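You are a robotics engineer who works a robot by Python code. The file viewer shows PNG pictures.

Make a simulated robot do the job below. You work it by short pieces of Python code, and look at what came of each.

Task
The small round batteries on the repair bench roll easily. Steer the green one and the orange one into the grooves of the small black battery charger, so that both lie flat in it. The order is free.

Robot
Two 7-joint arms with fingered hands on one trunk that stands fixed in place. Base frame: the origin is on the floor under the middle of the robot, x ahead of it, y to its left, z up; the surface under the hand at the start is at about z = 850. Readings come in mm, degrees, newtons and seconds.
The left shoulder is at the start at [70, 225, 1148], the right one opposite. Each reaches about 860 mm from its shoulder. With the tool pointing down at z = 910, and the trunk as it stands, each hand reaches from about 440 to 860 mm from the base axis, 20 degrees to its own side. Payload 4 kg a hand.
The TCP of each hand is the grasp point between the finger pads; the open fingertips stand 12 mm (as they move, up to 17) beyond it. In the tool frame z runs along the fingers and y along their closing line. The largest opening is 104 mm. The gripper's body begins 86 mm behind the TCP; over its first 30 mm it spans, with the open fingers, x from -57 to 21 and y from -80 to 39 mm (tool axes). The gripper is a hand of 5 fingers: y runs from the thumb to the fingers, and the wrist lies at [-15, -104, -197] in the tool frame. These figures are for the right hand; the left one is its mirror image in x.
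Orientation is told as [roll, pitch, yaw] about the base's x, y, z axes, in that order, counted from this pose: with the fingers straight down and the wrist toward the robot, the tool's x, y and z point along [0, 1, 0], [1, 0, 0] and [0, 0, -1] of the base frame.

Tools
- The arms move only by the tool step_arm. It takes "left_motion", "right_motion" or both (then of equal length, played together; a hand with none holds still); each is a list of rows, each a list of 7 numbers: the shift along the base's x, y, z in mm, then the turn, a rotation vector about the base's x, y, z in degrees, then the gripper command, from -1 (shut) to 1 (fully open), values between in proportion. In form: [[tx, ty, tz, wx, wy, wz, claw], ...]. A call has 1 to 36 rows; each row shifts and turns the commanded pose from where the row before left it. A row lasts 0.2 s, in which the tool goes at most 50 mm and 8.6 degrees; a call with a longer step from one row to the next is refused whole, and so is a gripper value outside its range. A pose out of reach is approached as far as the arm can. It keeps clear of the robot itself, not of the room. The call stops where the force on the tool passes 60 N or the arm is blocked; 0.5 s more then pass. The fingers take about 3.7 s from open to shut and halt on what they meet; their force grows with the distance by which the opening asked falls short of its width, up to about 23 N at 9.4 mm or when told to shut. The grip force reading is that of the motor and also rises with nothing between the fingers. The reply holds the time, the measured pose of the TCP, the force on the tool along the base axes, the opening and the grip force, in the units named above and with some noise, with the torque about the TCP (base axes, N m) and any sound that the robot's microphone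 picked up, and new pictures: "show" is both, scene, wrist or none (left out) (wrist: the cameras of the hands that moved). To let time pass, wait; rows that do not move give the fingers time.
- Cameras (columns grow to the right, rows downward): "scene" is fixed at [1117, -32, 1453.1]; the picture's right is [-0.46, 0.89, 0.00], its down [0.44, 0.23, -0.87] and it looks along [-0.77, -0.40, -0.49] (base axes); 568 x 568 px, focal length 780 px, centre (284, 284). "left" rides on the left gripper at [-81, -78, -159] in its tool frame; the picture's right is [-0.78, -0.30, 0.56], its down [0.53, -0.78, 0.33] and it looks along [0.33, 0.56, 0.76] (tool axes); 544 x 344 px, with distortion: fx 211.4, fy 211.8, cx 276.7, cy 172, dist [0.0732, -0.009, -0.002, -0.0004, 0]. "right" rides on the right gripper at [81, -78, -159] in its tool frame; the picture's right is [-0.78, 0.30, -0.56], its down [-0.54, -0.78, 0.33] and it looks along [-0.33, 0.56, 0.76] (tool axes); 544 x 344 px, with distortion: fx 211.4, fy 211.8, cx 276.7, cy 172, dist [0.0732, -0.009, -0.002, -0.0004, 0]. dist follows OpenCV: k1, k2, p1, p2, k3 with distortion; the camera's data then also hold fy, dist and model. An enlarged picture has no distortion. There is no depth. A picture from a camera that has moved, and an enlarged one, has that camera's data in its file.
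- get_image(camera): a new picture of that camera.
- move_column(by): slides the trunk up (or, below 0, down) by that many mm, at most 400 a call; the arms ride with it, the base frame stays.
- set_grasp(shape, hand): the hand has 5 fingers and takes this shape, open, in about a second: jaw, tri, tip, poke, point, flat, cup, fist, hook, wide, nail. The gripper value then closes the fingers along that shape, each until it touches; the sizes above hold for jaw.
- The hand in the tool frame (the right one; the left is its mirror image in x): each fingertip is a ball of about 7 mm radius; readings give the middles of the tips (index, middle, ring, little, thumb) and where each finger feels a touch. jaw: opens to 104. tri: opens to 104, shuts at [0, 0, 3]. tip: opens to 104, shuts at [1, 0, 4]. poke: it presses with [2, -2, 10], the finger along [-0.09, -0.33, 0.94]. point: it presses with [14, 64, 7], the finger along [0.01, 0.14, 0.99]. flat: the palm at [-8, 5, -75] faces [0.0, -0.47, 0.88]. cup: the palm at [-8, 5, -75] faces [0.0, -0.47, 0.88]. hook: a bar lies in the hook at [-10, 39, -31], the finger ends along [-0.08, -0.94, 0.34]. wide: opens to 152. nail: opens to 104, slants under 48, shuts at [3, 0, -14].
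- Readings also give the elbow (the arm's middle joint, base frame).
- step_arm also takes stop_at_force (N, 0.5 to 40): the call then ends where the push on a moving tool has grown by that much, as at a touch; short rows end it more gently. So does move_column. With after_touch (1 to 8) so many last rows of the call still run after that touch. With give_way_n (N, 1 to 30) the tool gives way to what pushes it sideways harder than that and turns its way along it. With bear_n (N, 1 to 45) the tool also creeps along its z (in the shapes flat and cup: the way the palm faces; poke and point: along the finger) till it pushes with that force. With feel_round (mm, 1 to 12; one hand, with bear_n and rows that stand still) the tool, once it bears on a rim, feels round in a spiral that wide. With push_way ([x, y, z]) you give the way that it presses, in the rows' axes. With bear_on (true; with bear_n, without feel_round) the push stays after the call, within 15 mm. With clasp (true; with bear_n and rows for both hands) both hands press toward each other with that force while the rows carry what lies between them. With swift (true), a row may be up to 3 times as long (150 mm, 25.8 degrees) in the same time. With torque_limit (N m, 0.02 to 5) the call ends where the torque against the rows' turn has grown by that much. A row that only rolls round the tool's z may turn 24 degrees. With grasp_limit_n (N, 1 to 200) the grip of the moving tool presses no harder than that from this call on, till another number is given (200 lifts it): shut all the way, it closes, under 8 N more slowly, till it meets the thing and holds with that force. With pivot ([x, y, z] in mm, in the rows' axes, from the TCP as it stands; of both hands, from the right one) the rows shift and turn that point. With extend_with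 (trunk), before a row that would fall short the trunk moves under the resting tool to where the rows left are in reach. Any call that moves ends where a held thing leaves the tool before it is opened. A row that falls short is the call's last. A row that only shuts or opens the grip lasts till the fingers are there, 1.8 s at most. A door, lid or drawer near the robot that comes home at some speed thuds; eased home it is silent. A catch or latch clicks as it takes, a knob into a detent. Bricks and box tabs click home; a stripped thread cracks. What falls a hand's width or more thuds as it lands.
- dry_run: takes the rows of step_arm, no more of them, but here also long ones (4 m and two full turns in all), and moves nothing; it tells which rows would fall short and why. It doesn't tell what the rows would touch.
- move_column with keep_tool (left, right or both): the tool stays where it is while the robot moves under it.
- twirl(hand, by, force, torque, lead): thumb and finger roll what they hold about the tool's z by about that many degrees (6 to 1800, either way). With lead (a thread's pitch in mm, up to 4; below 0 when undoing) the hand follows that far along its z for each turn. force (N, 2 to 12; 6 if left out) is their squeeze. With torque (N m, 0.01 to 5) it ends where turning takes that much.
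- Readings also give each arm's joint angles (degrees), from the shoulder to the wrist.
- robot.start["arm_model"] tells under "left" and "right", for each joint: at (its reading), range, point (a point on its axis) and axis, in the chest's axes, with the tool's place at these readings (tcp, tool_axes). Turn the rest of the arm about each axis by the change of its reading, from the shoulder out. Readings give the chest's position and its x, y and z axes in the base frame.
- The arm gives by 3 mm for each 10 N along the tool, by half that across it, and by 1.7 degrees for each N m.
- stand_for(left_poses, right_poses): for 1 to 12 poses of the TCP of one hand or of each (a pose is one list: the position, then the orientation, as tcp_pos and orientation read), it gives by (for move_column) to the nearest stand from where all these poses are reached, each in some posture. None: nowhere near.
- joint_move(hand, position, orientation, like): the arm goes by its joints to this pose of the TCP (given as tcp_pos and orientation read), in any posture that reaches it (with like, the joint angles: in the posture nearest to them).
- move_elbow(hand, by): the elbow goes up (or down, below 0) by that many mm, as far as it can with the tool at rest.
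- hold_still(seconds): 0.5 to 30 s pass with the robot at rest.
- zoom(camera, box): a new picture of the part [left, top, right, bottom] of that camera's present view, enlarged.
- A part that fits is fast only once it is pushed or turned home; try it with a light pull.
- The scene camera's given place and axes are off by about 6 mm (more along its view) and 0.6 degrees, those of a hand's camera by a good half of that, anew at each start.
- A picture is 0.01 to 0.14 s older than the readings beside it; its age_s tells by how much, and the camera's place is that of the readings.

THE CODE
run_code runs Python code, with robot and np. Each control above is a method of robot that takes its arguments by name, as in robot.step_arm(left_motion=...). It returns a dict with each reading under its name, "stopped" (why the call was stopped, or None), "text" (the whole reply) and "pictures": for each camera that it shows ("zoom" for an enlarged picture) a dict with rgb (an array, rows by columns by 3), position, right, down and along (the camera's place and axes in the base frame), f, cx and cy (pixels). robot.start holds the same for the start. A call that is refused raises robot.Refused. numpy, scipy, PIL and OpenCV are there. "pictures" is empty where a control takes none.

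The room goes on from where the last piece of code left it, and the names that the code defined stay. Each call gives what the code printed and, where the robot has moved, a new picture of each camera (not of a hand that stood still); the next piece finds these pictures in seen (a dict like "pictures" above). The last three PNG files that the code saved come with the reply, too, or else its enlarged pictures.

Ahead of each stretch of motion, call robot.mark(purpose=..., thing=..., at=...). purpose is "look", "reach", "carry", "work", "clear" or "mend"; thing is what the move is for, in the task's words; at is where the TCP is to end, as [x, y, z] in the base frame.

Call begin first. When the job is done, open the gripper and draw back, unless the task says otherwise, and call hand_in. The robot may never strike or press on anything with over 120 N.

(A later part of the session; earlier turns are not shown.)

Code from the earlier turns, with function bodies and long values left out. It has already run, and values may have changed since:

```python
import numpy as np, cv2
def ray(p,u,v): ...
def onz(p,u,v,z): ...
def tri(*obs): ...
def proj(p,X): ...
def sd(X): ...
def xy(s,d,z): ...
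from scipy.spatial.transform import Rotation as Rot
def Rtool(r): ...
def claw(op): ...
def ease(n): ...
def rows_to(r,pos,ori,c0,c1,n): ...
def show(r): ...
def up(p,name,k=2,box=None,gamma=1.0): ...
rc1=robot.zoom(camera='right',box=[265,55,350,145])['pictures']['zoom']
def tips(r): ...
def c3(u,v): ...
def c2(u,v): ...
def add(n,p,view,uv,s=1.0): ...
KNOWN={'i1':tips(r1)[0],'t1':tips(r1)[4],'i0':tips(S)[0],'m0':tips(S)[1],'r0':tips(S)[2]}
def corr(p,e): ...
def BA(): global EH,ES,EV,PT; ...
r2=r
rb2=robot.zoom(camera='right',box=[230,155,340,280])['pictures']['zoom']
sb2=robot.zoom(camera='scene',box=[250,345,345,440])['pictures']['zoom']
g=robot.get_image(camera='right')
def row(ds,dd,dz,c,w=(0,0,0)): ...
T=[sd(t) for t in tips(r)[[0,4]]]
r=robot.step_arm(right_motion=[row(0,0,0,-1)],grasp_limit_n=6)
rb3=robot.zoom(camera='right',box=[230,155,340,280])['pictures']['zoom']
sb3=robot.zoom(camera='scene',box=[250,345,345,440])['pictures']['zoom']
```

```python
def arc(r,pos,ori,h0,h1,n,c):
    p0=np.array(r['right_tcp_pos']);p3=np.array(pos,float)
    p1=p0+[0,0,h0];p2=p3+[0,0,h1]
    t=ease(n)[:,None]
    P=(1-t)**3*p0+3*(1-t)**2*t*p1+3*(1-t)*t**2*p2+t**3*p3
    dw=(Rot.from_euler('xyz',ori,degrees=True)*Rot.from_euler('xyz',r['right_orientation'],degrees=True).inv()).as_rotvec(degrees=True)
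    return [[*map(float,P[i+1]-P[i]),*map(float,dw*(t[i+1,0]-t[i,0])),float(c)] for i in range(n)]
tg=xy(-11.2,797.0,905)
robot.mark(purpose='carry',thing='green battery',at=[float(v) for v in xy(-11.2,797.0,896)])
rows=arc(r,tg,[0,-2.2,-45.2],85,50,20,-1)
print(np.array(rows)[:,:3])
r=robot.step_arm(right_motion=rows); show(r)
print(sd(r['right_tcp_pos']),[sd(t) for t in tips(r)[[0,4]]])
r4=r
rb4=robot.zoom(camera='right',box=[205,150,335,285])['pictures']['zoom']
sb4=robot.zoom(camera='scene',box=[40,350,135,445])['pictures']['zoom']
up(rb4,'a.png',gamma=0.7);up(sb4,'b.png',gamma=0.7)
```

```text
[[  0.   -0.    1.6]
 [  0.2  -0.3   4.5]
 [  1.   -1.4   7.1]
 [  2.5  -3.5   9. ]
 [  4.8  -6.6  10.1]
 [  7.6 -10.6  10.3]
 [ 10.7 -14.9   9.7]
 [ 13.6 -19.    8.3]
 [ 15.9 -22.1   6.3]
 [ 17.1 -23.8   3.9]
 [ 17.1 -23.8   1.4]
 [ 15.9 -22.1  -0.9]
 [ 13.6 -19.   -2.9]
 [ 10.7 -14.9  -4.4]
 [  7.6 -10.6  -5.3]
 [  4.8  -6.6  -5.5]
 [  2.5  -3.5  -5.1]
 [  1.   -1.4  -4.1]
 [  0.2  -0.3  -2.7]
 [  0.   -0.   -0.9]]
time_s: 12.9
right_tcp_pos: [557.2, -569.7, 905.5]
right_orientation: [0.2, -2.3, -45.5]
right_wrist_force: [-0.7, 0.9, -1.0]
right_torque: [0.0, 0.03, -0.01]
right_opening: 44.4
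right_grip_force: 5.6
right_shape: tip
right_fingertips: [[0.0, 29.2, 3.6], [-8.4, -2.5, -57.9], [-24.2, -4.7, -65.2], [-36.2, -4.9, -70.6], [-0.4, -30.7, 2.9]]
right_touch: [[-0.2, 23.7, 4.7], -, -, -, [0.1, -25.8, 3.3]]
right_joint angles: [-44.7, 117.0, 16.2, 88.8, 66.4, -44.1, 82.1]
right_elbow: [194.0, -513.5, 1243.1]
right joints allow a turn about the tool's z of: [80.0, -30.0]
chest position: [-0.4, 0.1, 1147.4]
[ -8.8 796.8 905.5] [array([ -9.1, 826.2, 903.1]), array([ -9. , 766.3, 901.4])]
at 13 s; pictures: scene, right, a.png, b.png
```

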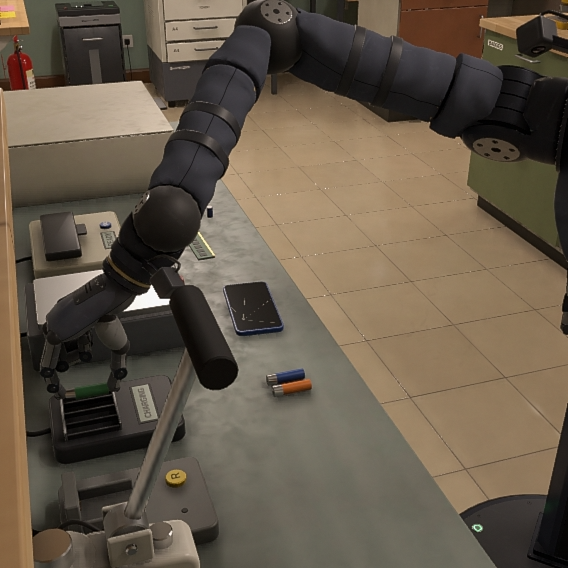

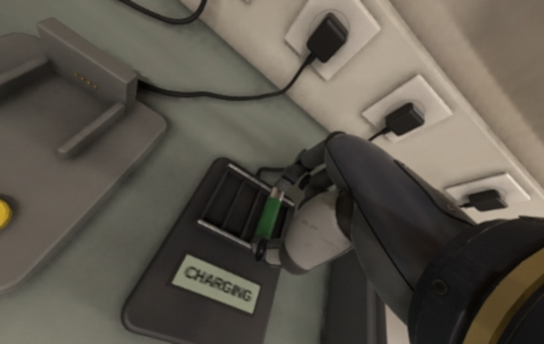

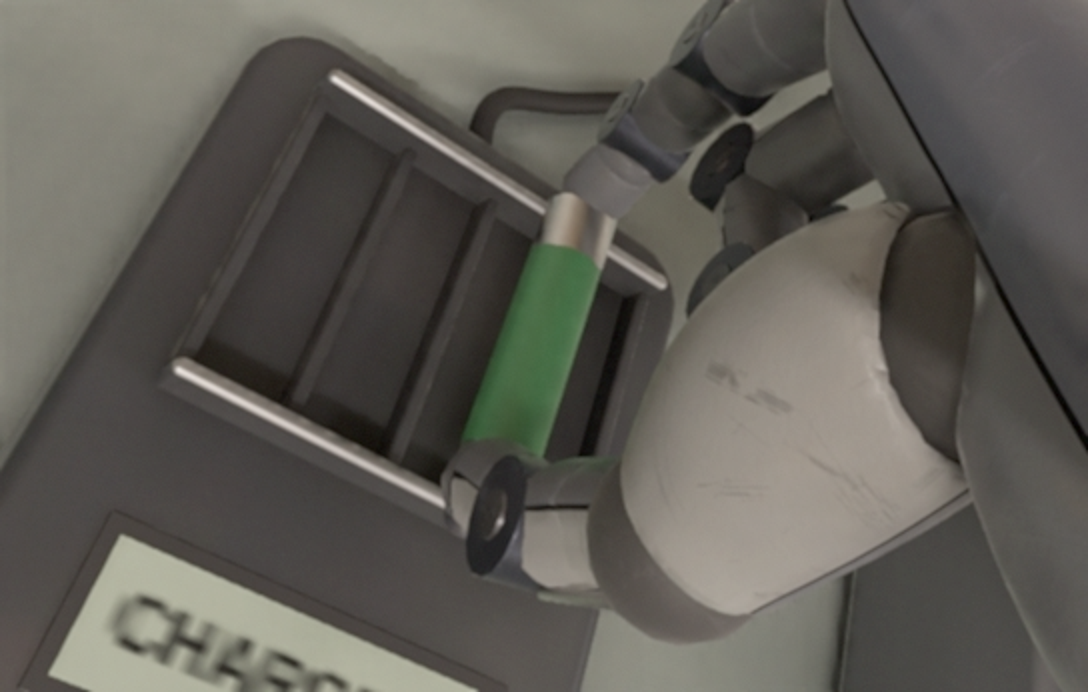

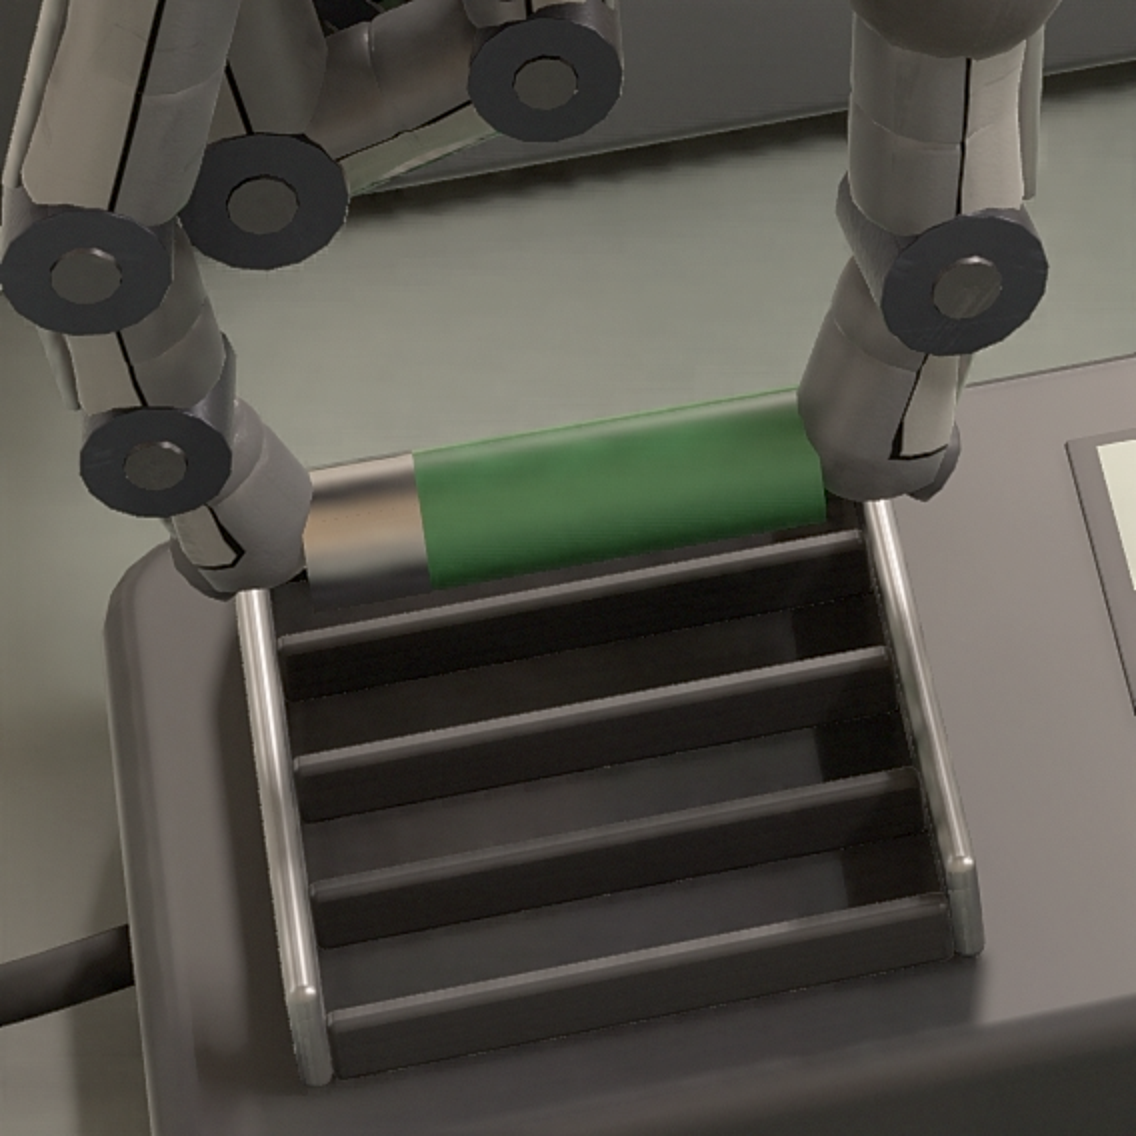

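```python
add('P1',rb4,4,c2(179,367));add('P3',rb4,4,c2(335,77));add('P4',rb4,4,c2(663,283));add('D1',rb4,4,c2(122,534),0.6);add('D2',rb4,4,c2(48,674),0.6)
add('P1',sb4,'s',c2(961,863),2);add('P3',sb4,'s',c2(302,993),2)
add('Rm_f',rb4,4,c2(492,203),1.5);add('Rm_f',sb4,'s',c2(295,765),2);add('Rm_f',rc1,1,c3(689,266),1.5)
add('R2_f',rb4,4,c2(410,152),1.5);add('R2_f',sb4,'s',c2(311,891),2);add('R2_f',rc1,1,c3(593,176),1.5)
add('Gband',rb4,4,c2(568,263),1.5);add('Gband',sb4,'s',c2(422,522),2)
KNOWN['i4']=tips(r4)[0];KNOWN['t4']=tips(r4)[4]
add('i4',rb4,4,c2(597,185),1.5);add('i4',sb4,'s',c2(246,525),3);add('t4',sb4,'s',c2(876,426),3)
BA()
```

```text
cost 16.701035166680285 193 scene [ 1.09  0.22  3.1   0.88  0.41 -0.11] hand [ 3.21 -0.55 -0.45  0.06 -0.33  0.03] {0: array([ 0.54, -0.21, -0.02,  0.05,  0.06,  0.02]), 1: array([-0.15,  0.02,  0.59, -0.02, -0.05, -0.02]), 2: array([-0.25,  0.48, -0.15, -0.03, -0.02,  0.  ]), 4: array([ 0.06, -0.2 , -0.26,  0.02,  0.  , -0.  ])}
D1 [ 550.  -500.7  875.8] sd [ 34.8 743.  875.8] +- [0.5 0.5 0.6] 
D2 [ 535.7 -486.5  875.4] sd [ 34.8 722.8 875.4] +- [0.5 0.5 0.6] 
D3 [ 499.9 -550.9  875.5] sd [-36.  743.  875.5] +- [0.5 0.6 0.7] 
D4 [ 485.5 -536.5  875.2] sd [-36.1 722.7 875.2] +- [0.5 0.6 0.7] 
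Gb [ 390.2 -349.2  858.7] sd [ 29.  522.8 858.7] +- [0.5 0.6 0.9] 
Gband [ 565.  -580.8  898.6] sd [-11.2 810.2 898.6] +- [0.8 1.1 1.1] 
Gf [ 424.6 -384.4  857.6] sd [ 28.4 572.1 857.6] +- [0.6 0.6 0.8] 
Ob [ 372.5 -366.7  858.3] sd [  4.1 522.7 858.3] +- [0.7 0.6 1. ] 
Of [ 406.9 -402.   857.8] sd [  3.5 572.  857.8] +- [0.6 0.6 0.8] 
P1 [ 570.5 -513.1  885.3] sd [ 40.6 766.2 885.3] +- [0.5 0.6 0.7] 
P2 [ 512.4 -571.5  884.8] sd [-41.8 766.4 884.8] +- [0.6 0.7 0.8] 
P3 [ 613.2 -556.4  884.7] sd [ 40.2 827.  884.7] +- [0.6 0.7 0.8] 
P4 [ 555.4 -614.4  884.4] sd [-41.7 827.2 884.4] +- [0.6 0.9 0.9] 
R2_f [ 597.3 -569.7  880. ] sd [ 19.5 825.2 880. ] +- [0.7 0.8 0.9] 
Rm_f [ 583.1 -583.8  880. ] sd [ -0.5 825.1 880. ] +- [0.7 0.9 0.9] 
i0 [ 486.7 -445.1 1061.6] sd [  29.4  658.8 1061.6] +- [0.6 0.6 0.6] [-0.1  0.1 -0.2]
i1 [ 430.4 -390.7  905.2] sd [ 28.1 580.6 905.2] +- [0.5 0.5 0.6] [-0.3 -0.2  0.5]
i2 [ 436.8 -402.   861.1] sd [ 24.6 593.1 861.1] +- [0.5 0.5 0.6] [-0.2  0.   0.2]
i4 [ 577.4 -591.   903. ] sd [ -9.6 826.2 903. ] +- [0.6 0.7 0.6] [-0.3 -0.4 -0. ]
m0 [ 487.1 -462.  1060.4] sd [  17.8  671.2 1060.4] +- [0.6 0.6 0.6] [0.2 0.2 0.1]
r0 [ 487.7 -478.9 1064.3] sd [   6.2  683.5 1064.3] +- [0.6 0.6 0.7] [-0.   0.3 -0.2]
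t1 [ 383.1 -341.4  906.9] sd [ 29.5 512.3 906.9] +- [0.6 0.6 0.6] [ 0.2 -0.2 -0.3]
t2 [ 372.3 -336.   859.4] sd [ 25.7 500.8 859.4] +- [0.6 0.5 0.6] [ 0.3 -0.  -0.2]
t4 [ 535.4 -548.2  901.5] sd [ -9.  766.2 901.5] +- [0.6 0.6 0.6] [-0.1 -0.   0.1]
at 13 s; pictures: none, as the robot has not moved
```

```python
robot.mark(purpose='carry',thing='green battery',at=[float(v) for v in xy(-10,797.0,896)])
r=robot.step_arm(right_motion=[row(-0.5,0.1,-3,-1),row(-0.4,0.1,-3,-1),row(0,0,-2,-1),row(0,0,-1,-1),row(0,0,-0.7,-1),row(0,0,-0.6,-1),row(0,0,-0.5,-1)],stop_at_force=2); show(r)
print(sd(r['right_tcp_pos']),[sd(t) for t in tips(r)[[0,4]]])
r5=r
rb5=robot.zoom(camera='right',box=[205,150,335,285])['pictures']['zoom']
sb5=robot.zoom(camera='scene',box=[40,350,135,445])['pictures']['zoom']
up(rb5,'a.png',gamma=0.7);up(sb5,'b.png',gamma=0.7)
```

```text
time_s: 14.4
right_tcp_pos: [556.2, -569.7, 896.6]
right_orientation: [0.2, -2.2, -45.5]
right_wrist_force: [-0.1, -0.4, -0.1]
right_torque: [0.02, 0.03, 0.0]
right_opening: 44.1
right_grip_force: 5.7
right_shape: tip
right_fingertips: [[0.0, 29.2, 3.6], [-8.4, -2.5, -57.9], [-24.2, -4.7, -65.2], [-36.2, -4.9, -70.6], [0.1, -29.7, 2.5]]
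right_touch: [[-0.3, 24.0, 4.2], -, -, -, [0.3, -25.7, 4.5]]
right_joint angles: [-46.0, 117.0, 16.3, 88.5, 65.7, -43.3, 83.1]
right_elbow: [193.8, -515.9, 1240.9]
right joints allow a turn about the tool's z of: [80.0, -30.0]
chest position: [-0.6, 0.2, 1147.4]
stopped in row 5 (right hand): the force on the tool changed by as much as was asked; the commanded pose now lies on the row's line, as far along as the tool got
[ -9.5 796.1 896.6] [array([ -9.8, 825.4, 894.1]), array([ -9.2, 766.6, 893. ])]
at 14 s; pictures: scene, right, a.png, b.png
```

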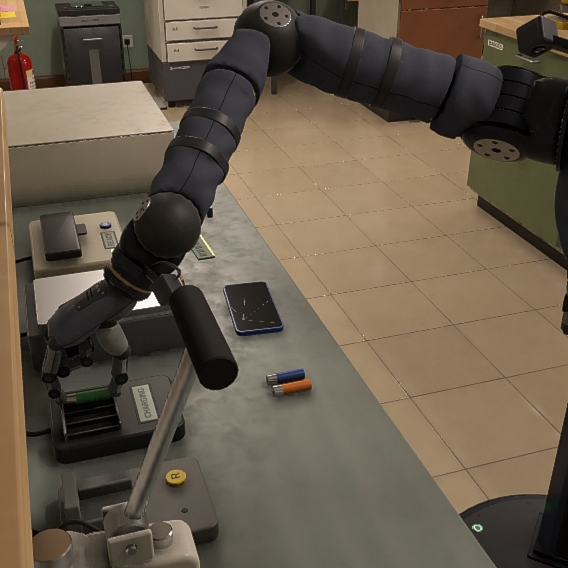

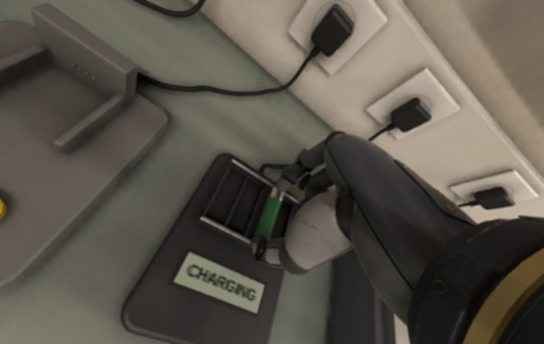

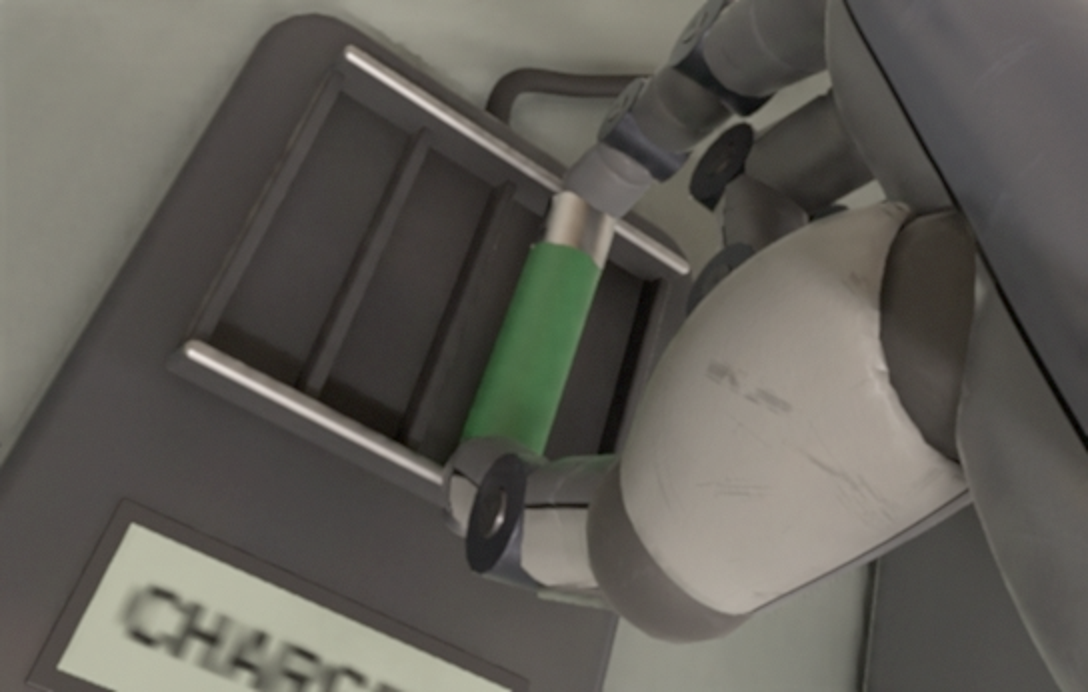

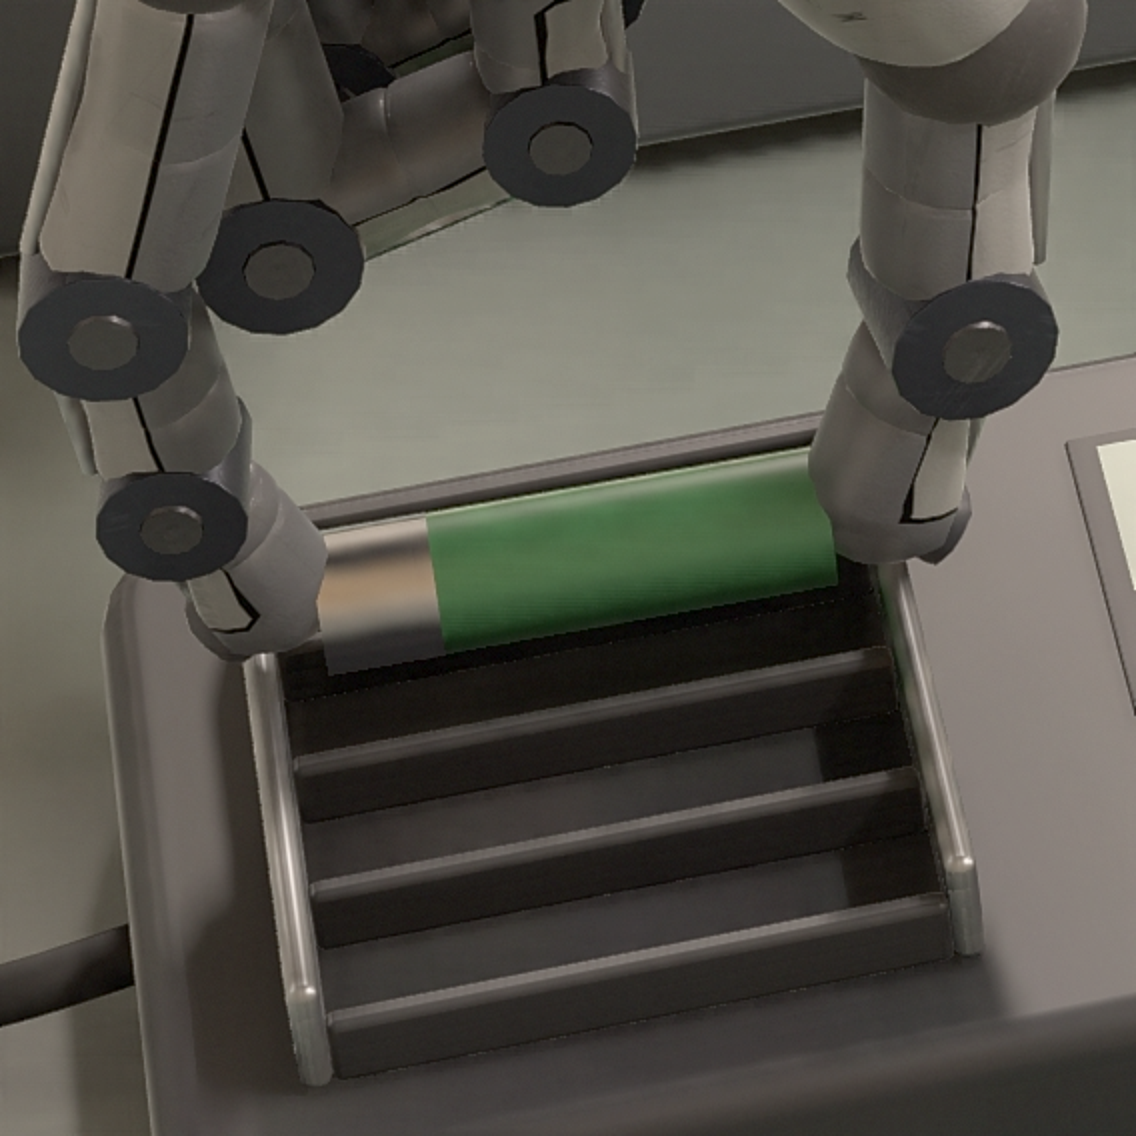

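```python
robot.mark(purpose='clear',thing='green battery',at=[float(v) for v in xy(-9.5,796.1,897.2)])
r=robot.step_arm(right_motion=[row(0,0,0.6,claw(66)),row(0,0,0,claw(66)),row(0,0,0,claw(66))]); show(r)
print(sd(r['right_tcp_pos']),[sd(t) for t in tips(r)[[0,4]]])
r6=r
rb6=robot.zoom(camera='right',box=[205,150,335,285])['pictures']['zoom']
sb6=robot.zoom(camera='scene',box=[40,350,135,445])['pictures']['zoom']
so6=robot.zoom(camera='scene',box=[250,345,345,440])['pictures']['zoom']
up(rb6,'a.png',gamma=0.7);up(sb6,'b.png',gamma=0.7);up(so6,'c.png')
```

```text
time_s: 16.0
right_tcp_pos: [556.3, -569.9, 896.1]
right_orientation: [0.2, -2.2, -45.5]
right_wrist_force: [0.5, -0.4, -0.1]
right_mean force: [0.1, 0.41, -0.11]
right_torque: [0.01, -0.03, 0.01]
right_opening: 67.3
right_grip_force: 0.1
right_shape: tip
right_fingertips: [[-0.1, 39.1, 4.3], [-9.4, -3.5, -47.4], [-25.0, -7.3, -54.7], [-36.0, -8.6, -61.8], [0.0, -41.8, 3.1]]
right_joint angles: [-46.1, 117.0, 16.3, 88.6, 65.5, -43.3, 83.2]
right_elbow: [193.8, -515.9, 1240.9]
right joints allow a turn about the tool's z of: [80.0, -30.0]
chest position: [-0.5, 0.0, 1147.4]
[ -9.6 796.3 896.1] [array([-10. , 835.6, 893.3]), array([ -9.2, 754.7, 891.4])]
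at 16 s; pictures: scene, right, a.png, b.png, c.png
```

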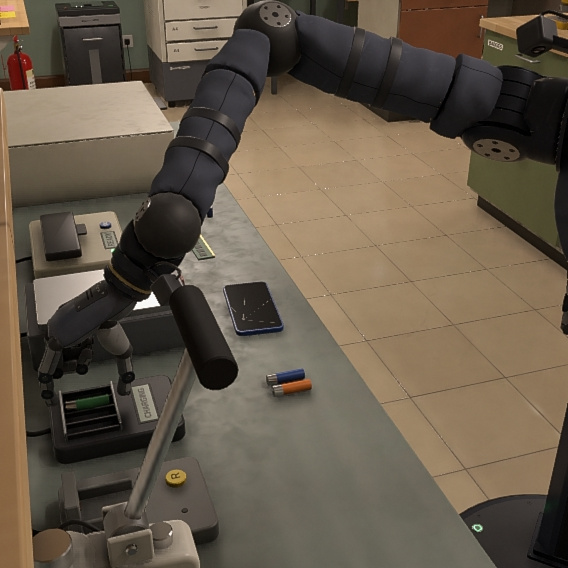

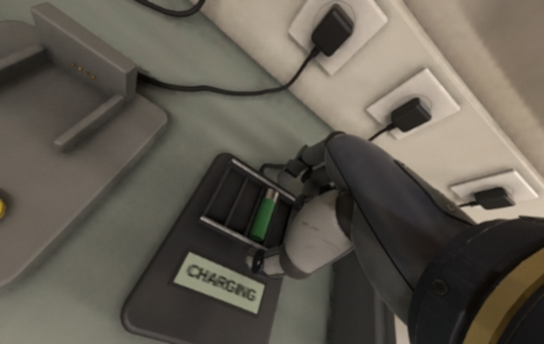

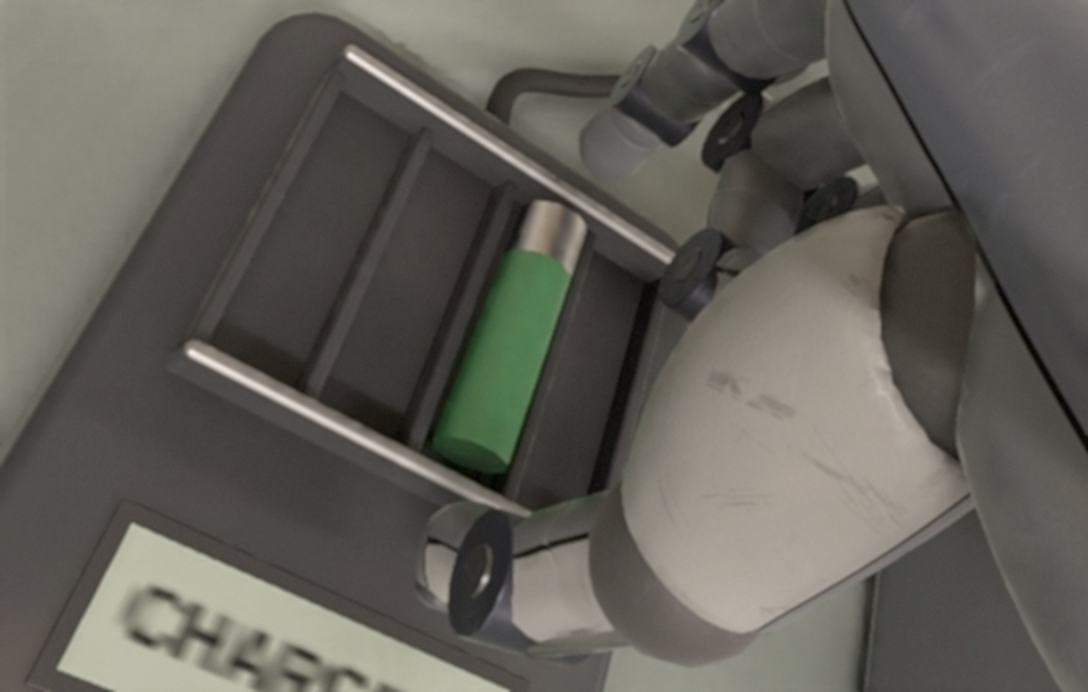

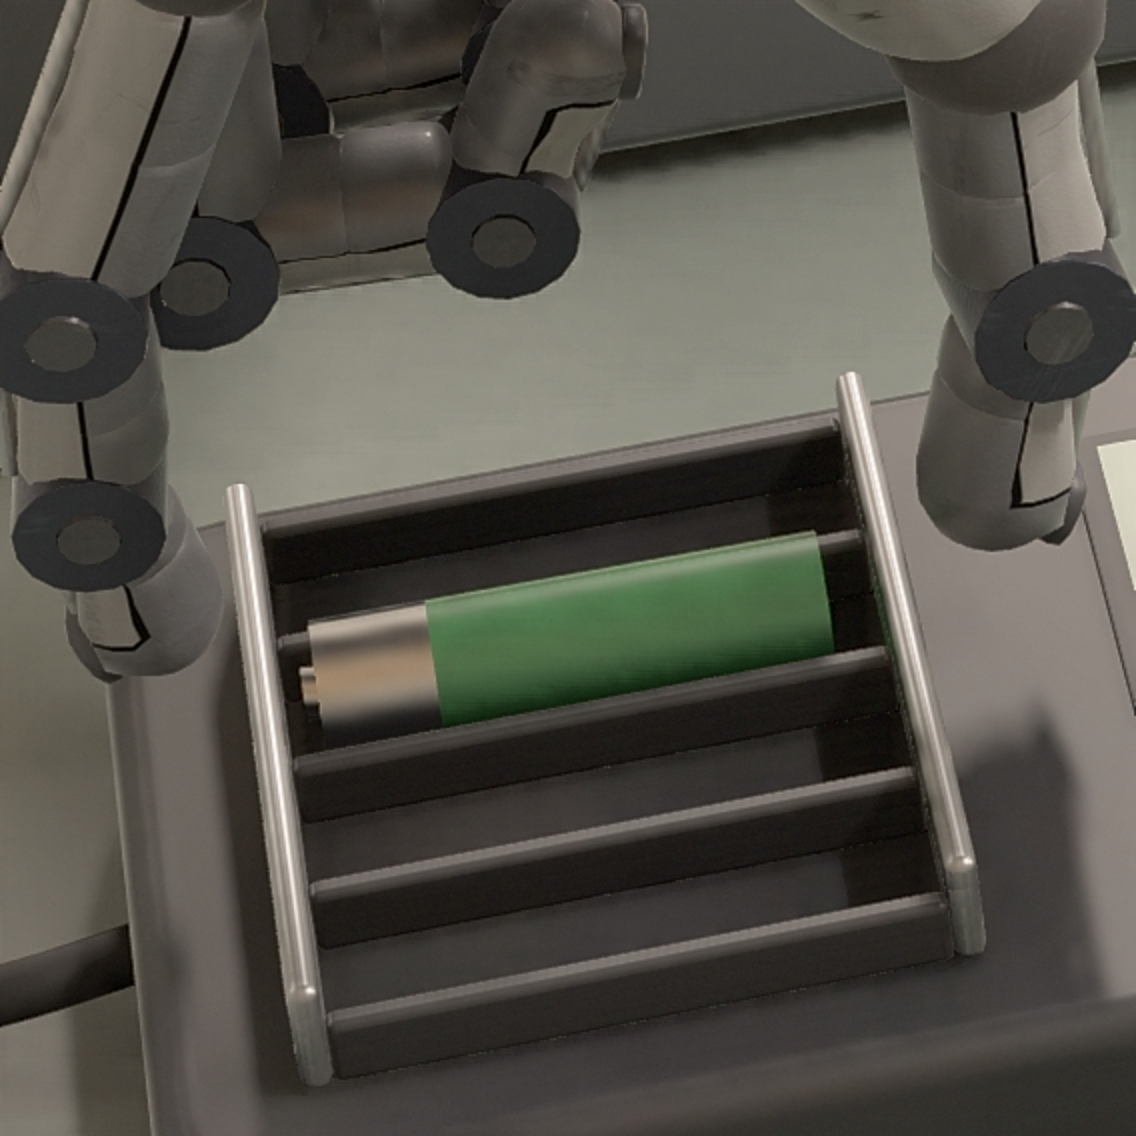

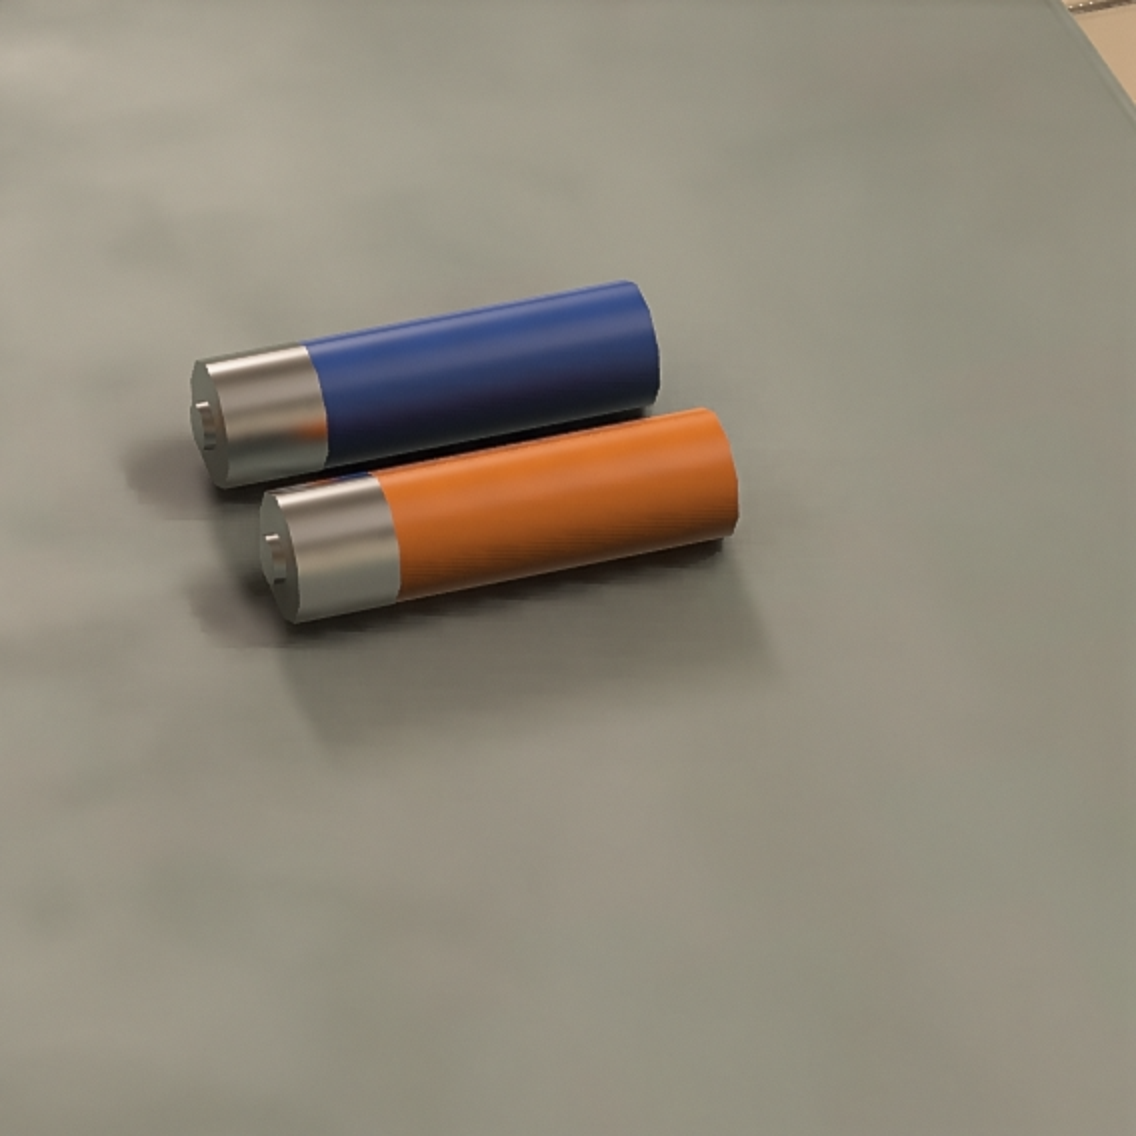

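```python
tg=xy(4.2,548.4,864.4)
robot.mark(purpose='reach',thing='orange battery',at=[float(v) for v in tg])
c=claw(66)
r=robot.step_arm(right_motion=arc(r,xy(4.2,548.4,884),[0,-2.0,-45.8],50,65,16,c)); show(r)
print(sd(r['right_tcp_pos']),[sd(t) for t in tips(r)[[0,4]]])
if r['stopped'] is None and np.linalg.norm(np.array(r['right_tcp_pos'])[:2]-tg[:2])<5:
    r=robot.step_arm(right_motion=rows_to(r,tg,None,c,c,5),stop_at_force=4); show(r)
    print(sd(r['right_tcp_pos']),[sd(t) for t in tips(r)[[0,4]]])
r7=r
rb7=robot.zoom(camera='right',box=[230,155,340,280])['pictures']['zoom']
sb7=robot.zoom(camera='scene',box=[250,345,345,440])['pictures']['zoom']
up(rb7,'a.png');up(sb7,'b.png')
```

```text
time_s: 19.6
right_tcp_pos: [389.4, -387.2, 885.3]
right_orientation: [0.0, -1.9, -45.5]
right_wrist_force: [0.1, -0.2, -0.3]
right_torque: [-0.01, 0.02, -0.01]
right_opening: 67.3
right_grip_force: 0.1
right_shape: tip
right_fingertips: [[-0.1, 39.1, 4.3], [-9.4, -3.5, -47.4], [-25.0, -7.3, -54.7], [-36.0, -8.6, -61.8], [0.4, -40.6, 2.7]]
right_joint angles: [-31.2, 106.6, 7.6, 139.8, 41.5, -77.3, 117.0]
right_elbow: [137.1, -539.8, 1218.5]
right joints allow a turn about the tool's z of: [70.0, -360.0]
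chest position: [-0.5, 0.1, 1147.5]
[  1.6 549.1 885.3] [array([  1.1, 588.4, 882.3]), array([  2.3, 508.7, 881.3])]
time_s: 21.0
right_tcp_pos: [390.3, -384.5, 863.4]
right_orientation: [0.0, -1.9, -45.5]
right_wrist_force: [0.0, 0.1, 0.6]
right_torque: [0.03, -0.02, -0.01]
right_opening: 67.3
right_grip_force: 0.0
right_shape: tip
right_fingertips: [[-0.1, 39.1, 4.3], [-9.4, -3.5, -47.4], [-25.0, -7.3, -54.7], [-36.0, -8.6, -61.8], [0.4, -40.6, 2.7]]
right_joint angles: [-39.8, 109.0, 10.8, 138.5, 37.8, -75.6, 121.7]
right_elbow: [157.5, -533.9, 1219.0]
right joints allow a turn about the tool's z of: [60.0, -360.0]
chest position: [-0.4, 0.1, 1147.5]
[  4.1 547.9 863.4] [array([  3.7, 587.1, 860.4]), array([  4.9, 507.4, 859.4])]
at 21 s; pictures: scene, right, a.png, b.png
```

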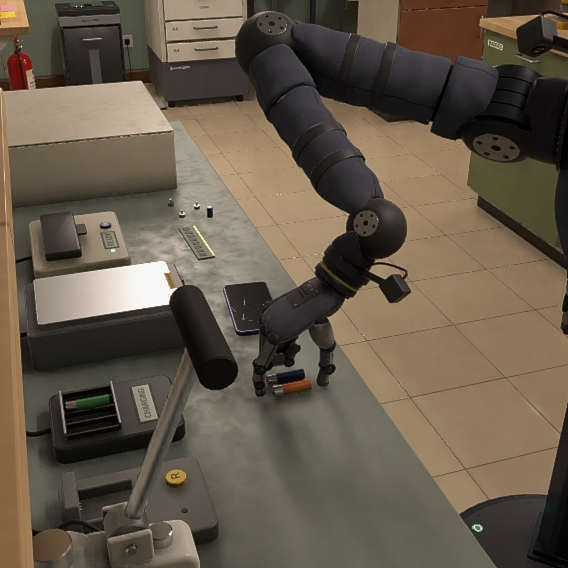

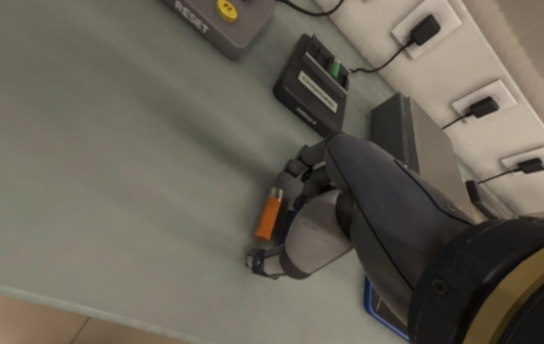

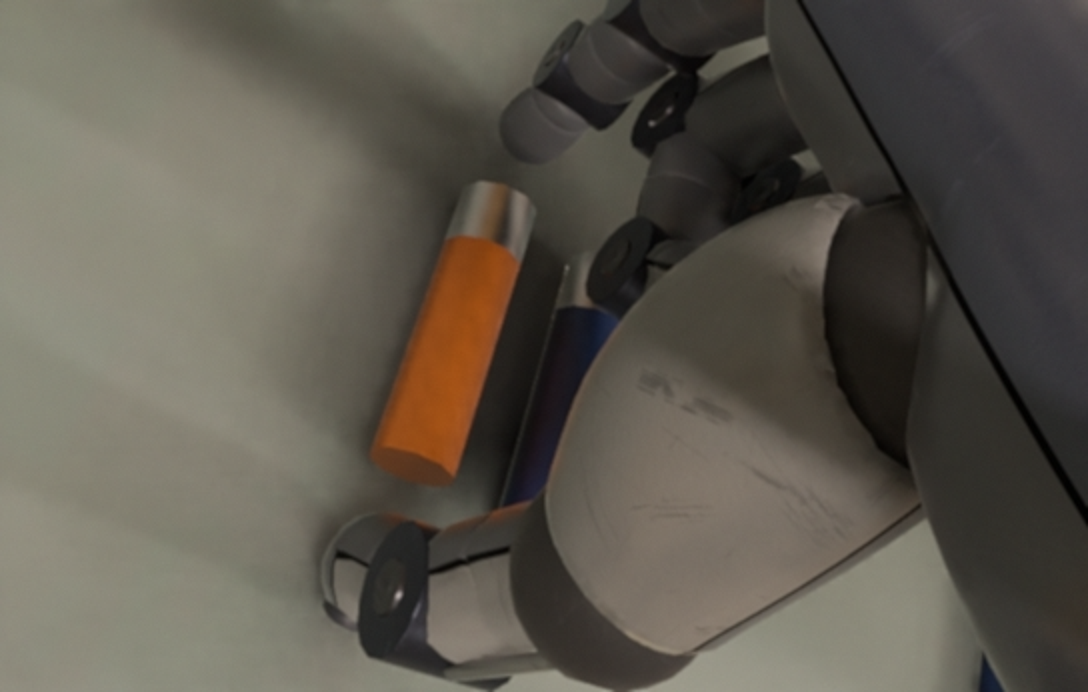

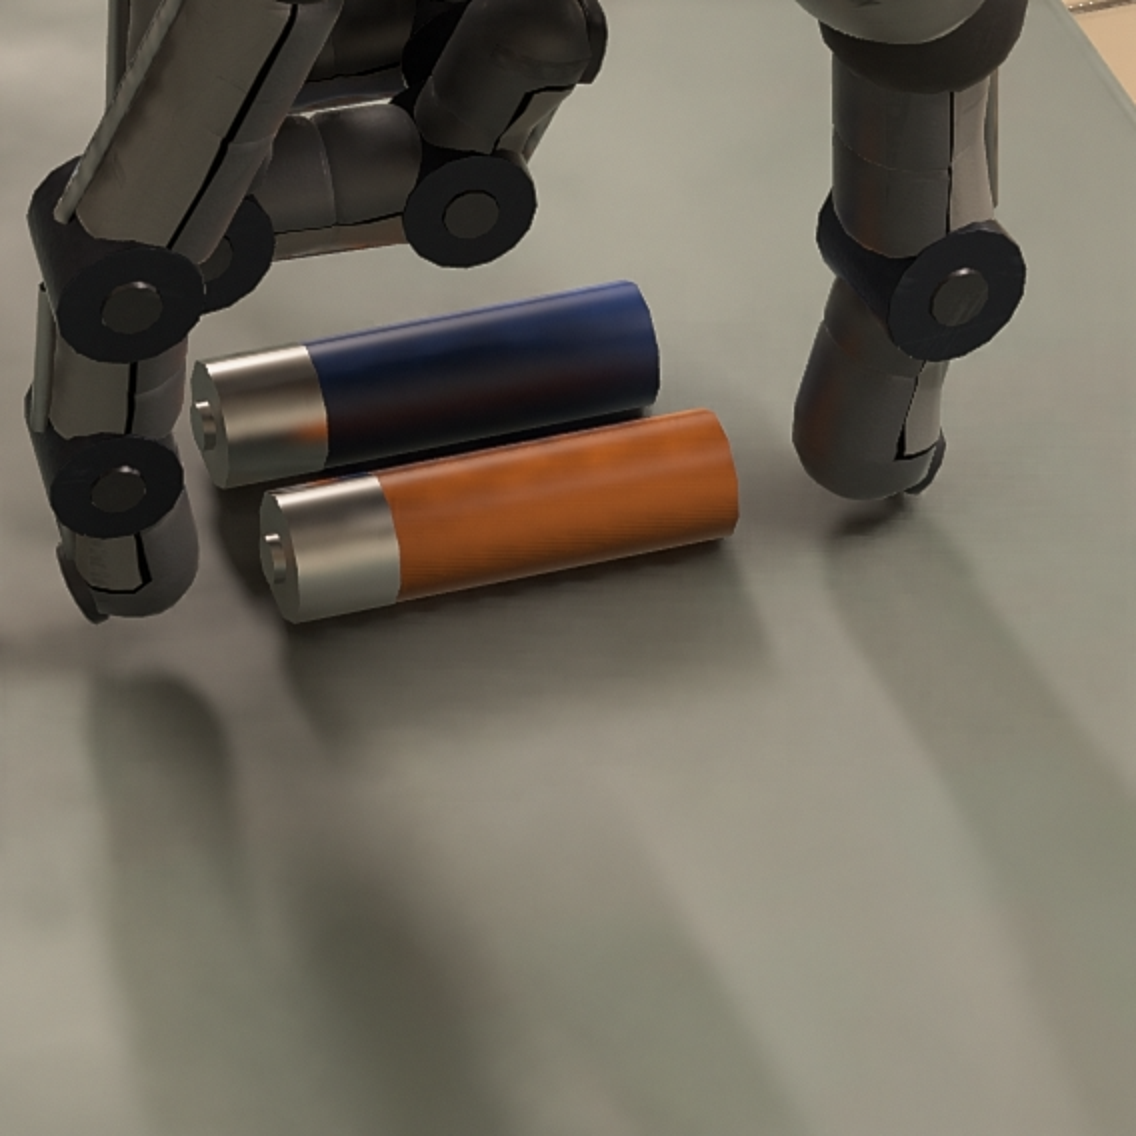

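```python
r=robot.step_arm(right_motion=[row(0,0,0,-1)],grasp_limit_n=6); show(r)
if r['right_grip_force']<4.5:
    r=robot.step_arm(right_motion=[row(0,0,0,-1)]*2); show(r)
print([sd(t) for t in tips(r)[[0,4]]],r.get('right_touch'))
r8=r
if r['right_grip_force']>4.5 and 42<r['right_opening']<51:
    robot.mark(purpose='carry',thing='orange battery',at=[float(v) for v in xy(9.6,796.4,896.5)])
    r=robot.step_arm(right_motion=arc(r,xy(8.6,796.6,905),[0,-2.0,-45.0],85,50,20,-1)); show(r)
    print(sd(r['right_tcp_pos']),[sd(t) for t in tips(r)[[0,4]]])
    r9=r
    rb9=robot.zoom(camera='right',box=[205,150,335,285])['pictures']['zoom']
    sb9=robot.zoom(camera='scene',box=[40,350,135,445])['pictures']['zoom']
    up(rb9,'a.png',gamma=0.7);up(sb9,'b.png',gamma=0.7)
```

```text
time_s: 22.7
right_tcp_pos: [390.1, -384.5, 863.7]
right_orientation: [0.0, -1.9, -45.5]
right_wrist_force: [0.3, 0.0, 0.8]
right_mean force: [0.04, -0.02, 0.27]
right_torque: [0.01, 0.03, 0.02]
right_opening: 43.5
right_grip_force: 5.8
right_shape: tip
right_fingertips: [[-0.2, 29.2, 4.3], [-9.0, -4.5, -52.9], [-24.0, -7.6, -58.8], [-35.3, -6.2, -66.0], [-0.1, -31.5, 3.9]]
right_touch: [[-0.5, 24.1, 4.1], -, -, -, [0.2, -25.9, 2.7]]
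right_joint angles: [-39.7, 108.9, 10.8, 138.5, 37.9, -75.6, 121.7]
right_elbow: [157.5, -533.9, 1219.0]
right joints allow a turn about the tool's z of: [60.0, -360.0]
chest position: [-0.6, 0.1, 1147.5]
[array([  3.5, 577. , 860.4]), array([  4.1, 516.4, 858.8])] [[-0.5, 24.1, 4.1], None, None, None, [0.2, -25.9, 2.7]]
time_s: 26.9
right_tcp_pos: [569.9, -556.9, 905.2]
right_orientation: [-0.1, -2.1, -45.0]
right_wrist_force: [-0.5, -0.9, -1.5]
right_torque: [-0.01, -0.05, 0.0]
right_opening: 43.6
right_grip_force: 5.8
right_shape: tip
right_fingertips: [[-0.2, 29.2, 4.3], [-9.0, -2.9, -57.6], [-24.8, -3.6, -65.9], [-37.2, -4.6, -70.4], [-0.1, -31.5, 3.9]]
right_touch: [[-0.1, 23.8, 3.5], -, -, -, [0.2, -25.3, 3.0]]
right_joint angles: [-48.0, 119.6, 19.1, 87.4, 68.0, -44.6, 82.4]
right_elbow: [205.5, -511.7, 1244.4]
right joints allow a turn about the tool's z of: [70.0, -30.0]
chest position: [-0.4, 0.0, 1146.9]
[  9.2 796.8 905.2] [array([  9. , 826.1, 902. ]), array([  9.1, 765.4, 900.1])]
at 27 s; pictures: scene, right, a.png, b.png
```

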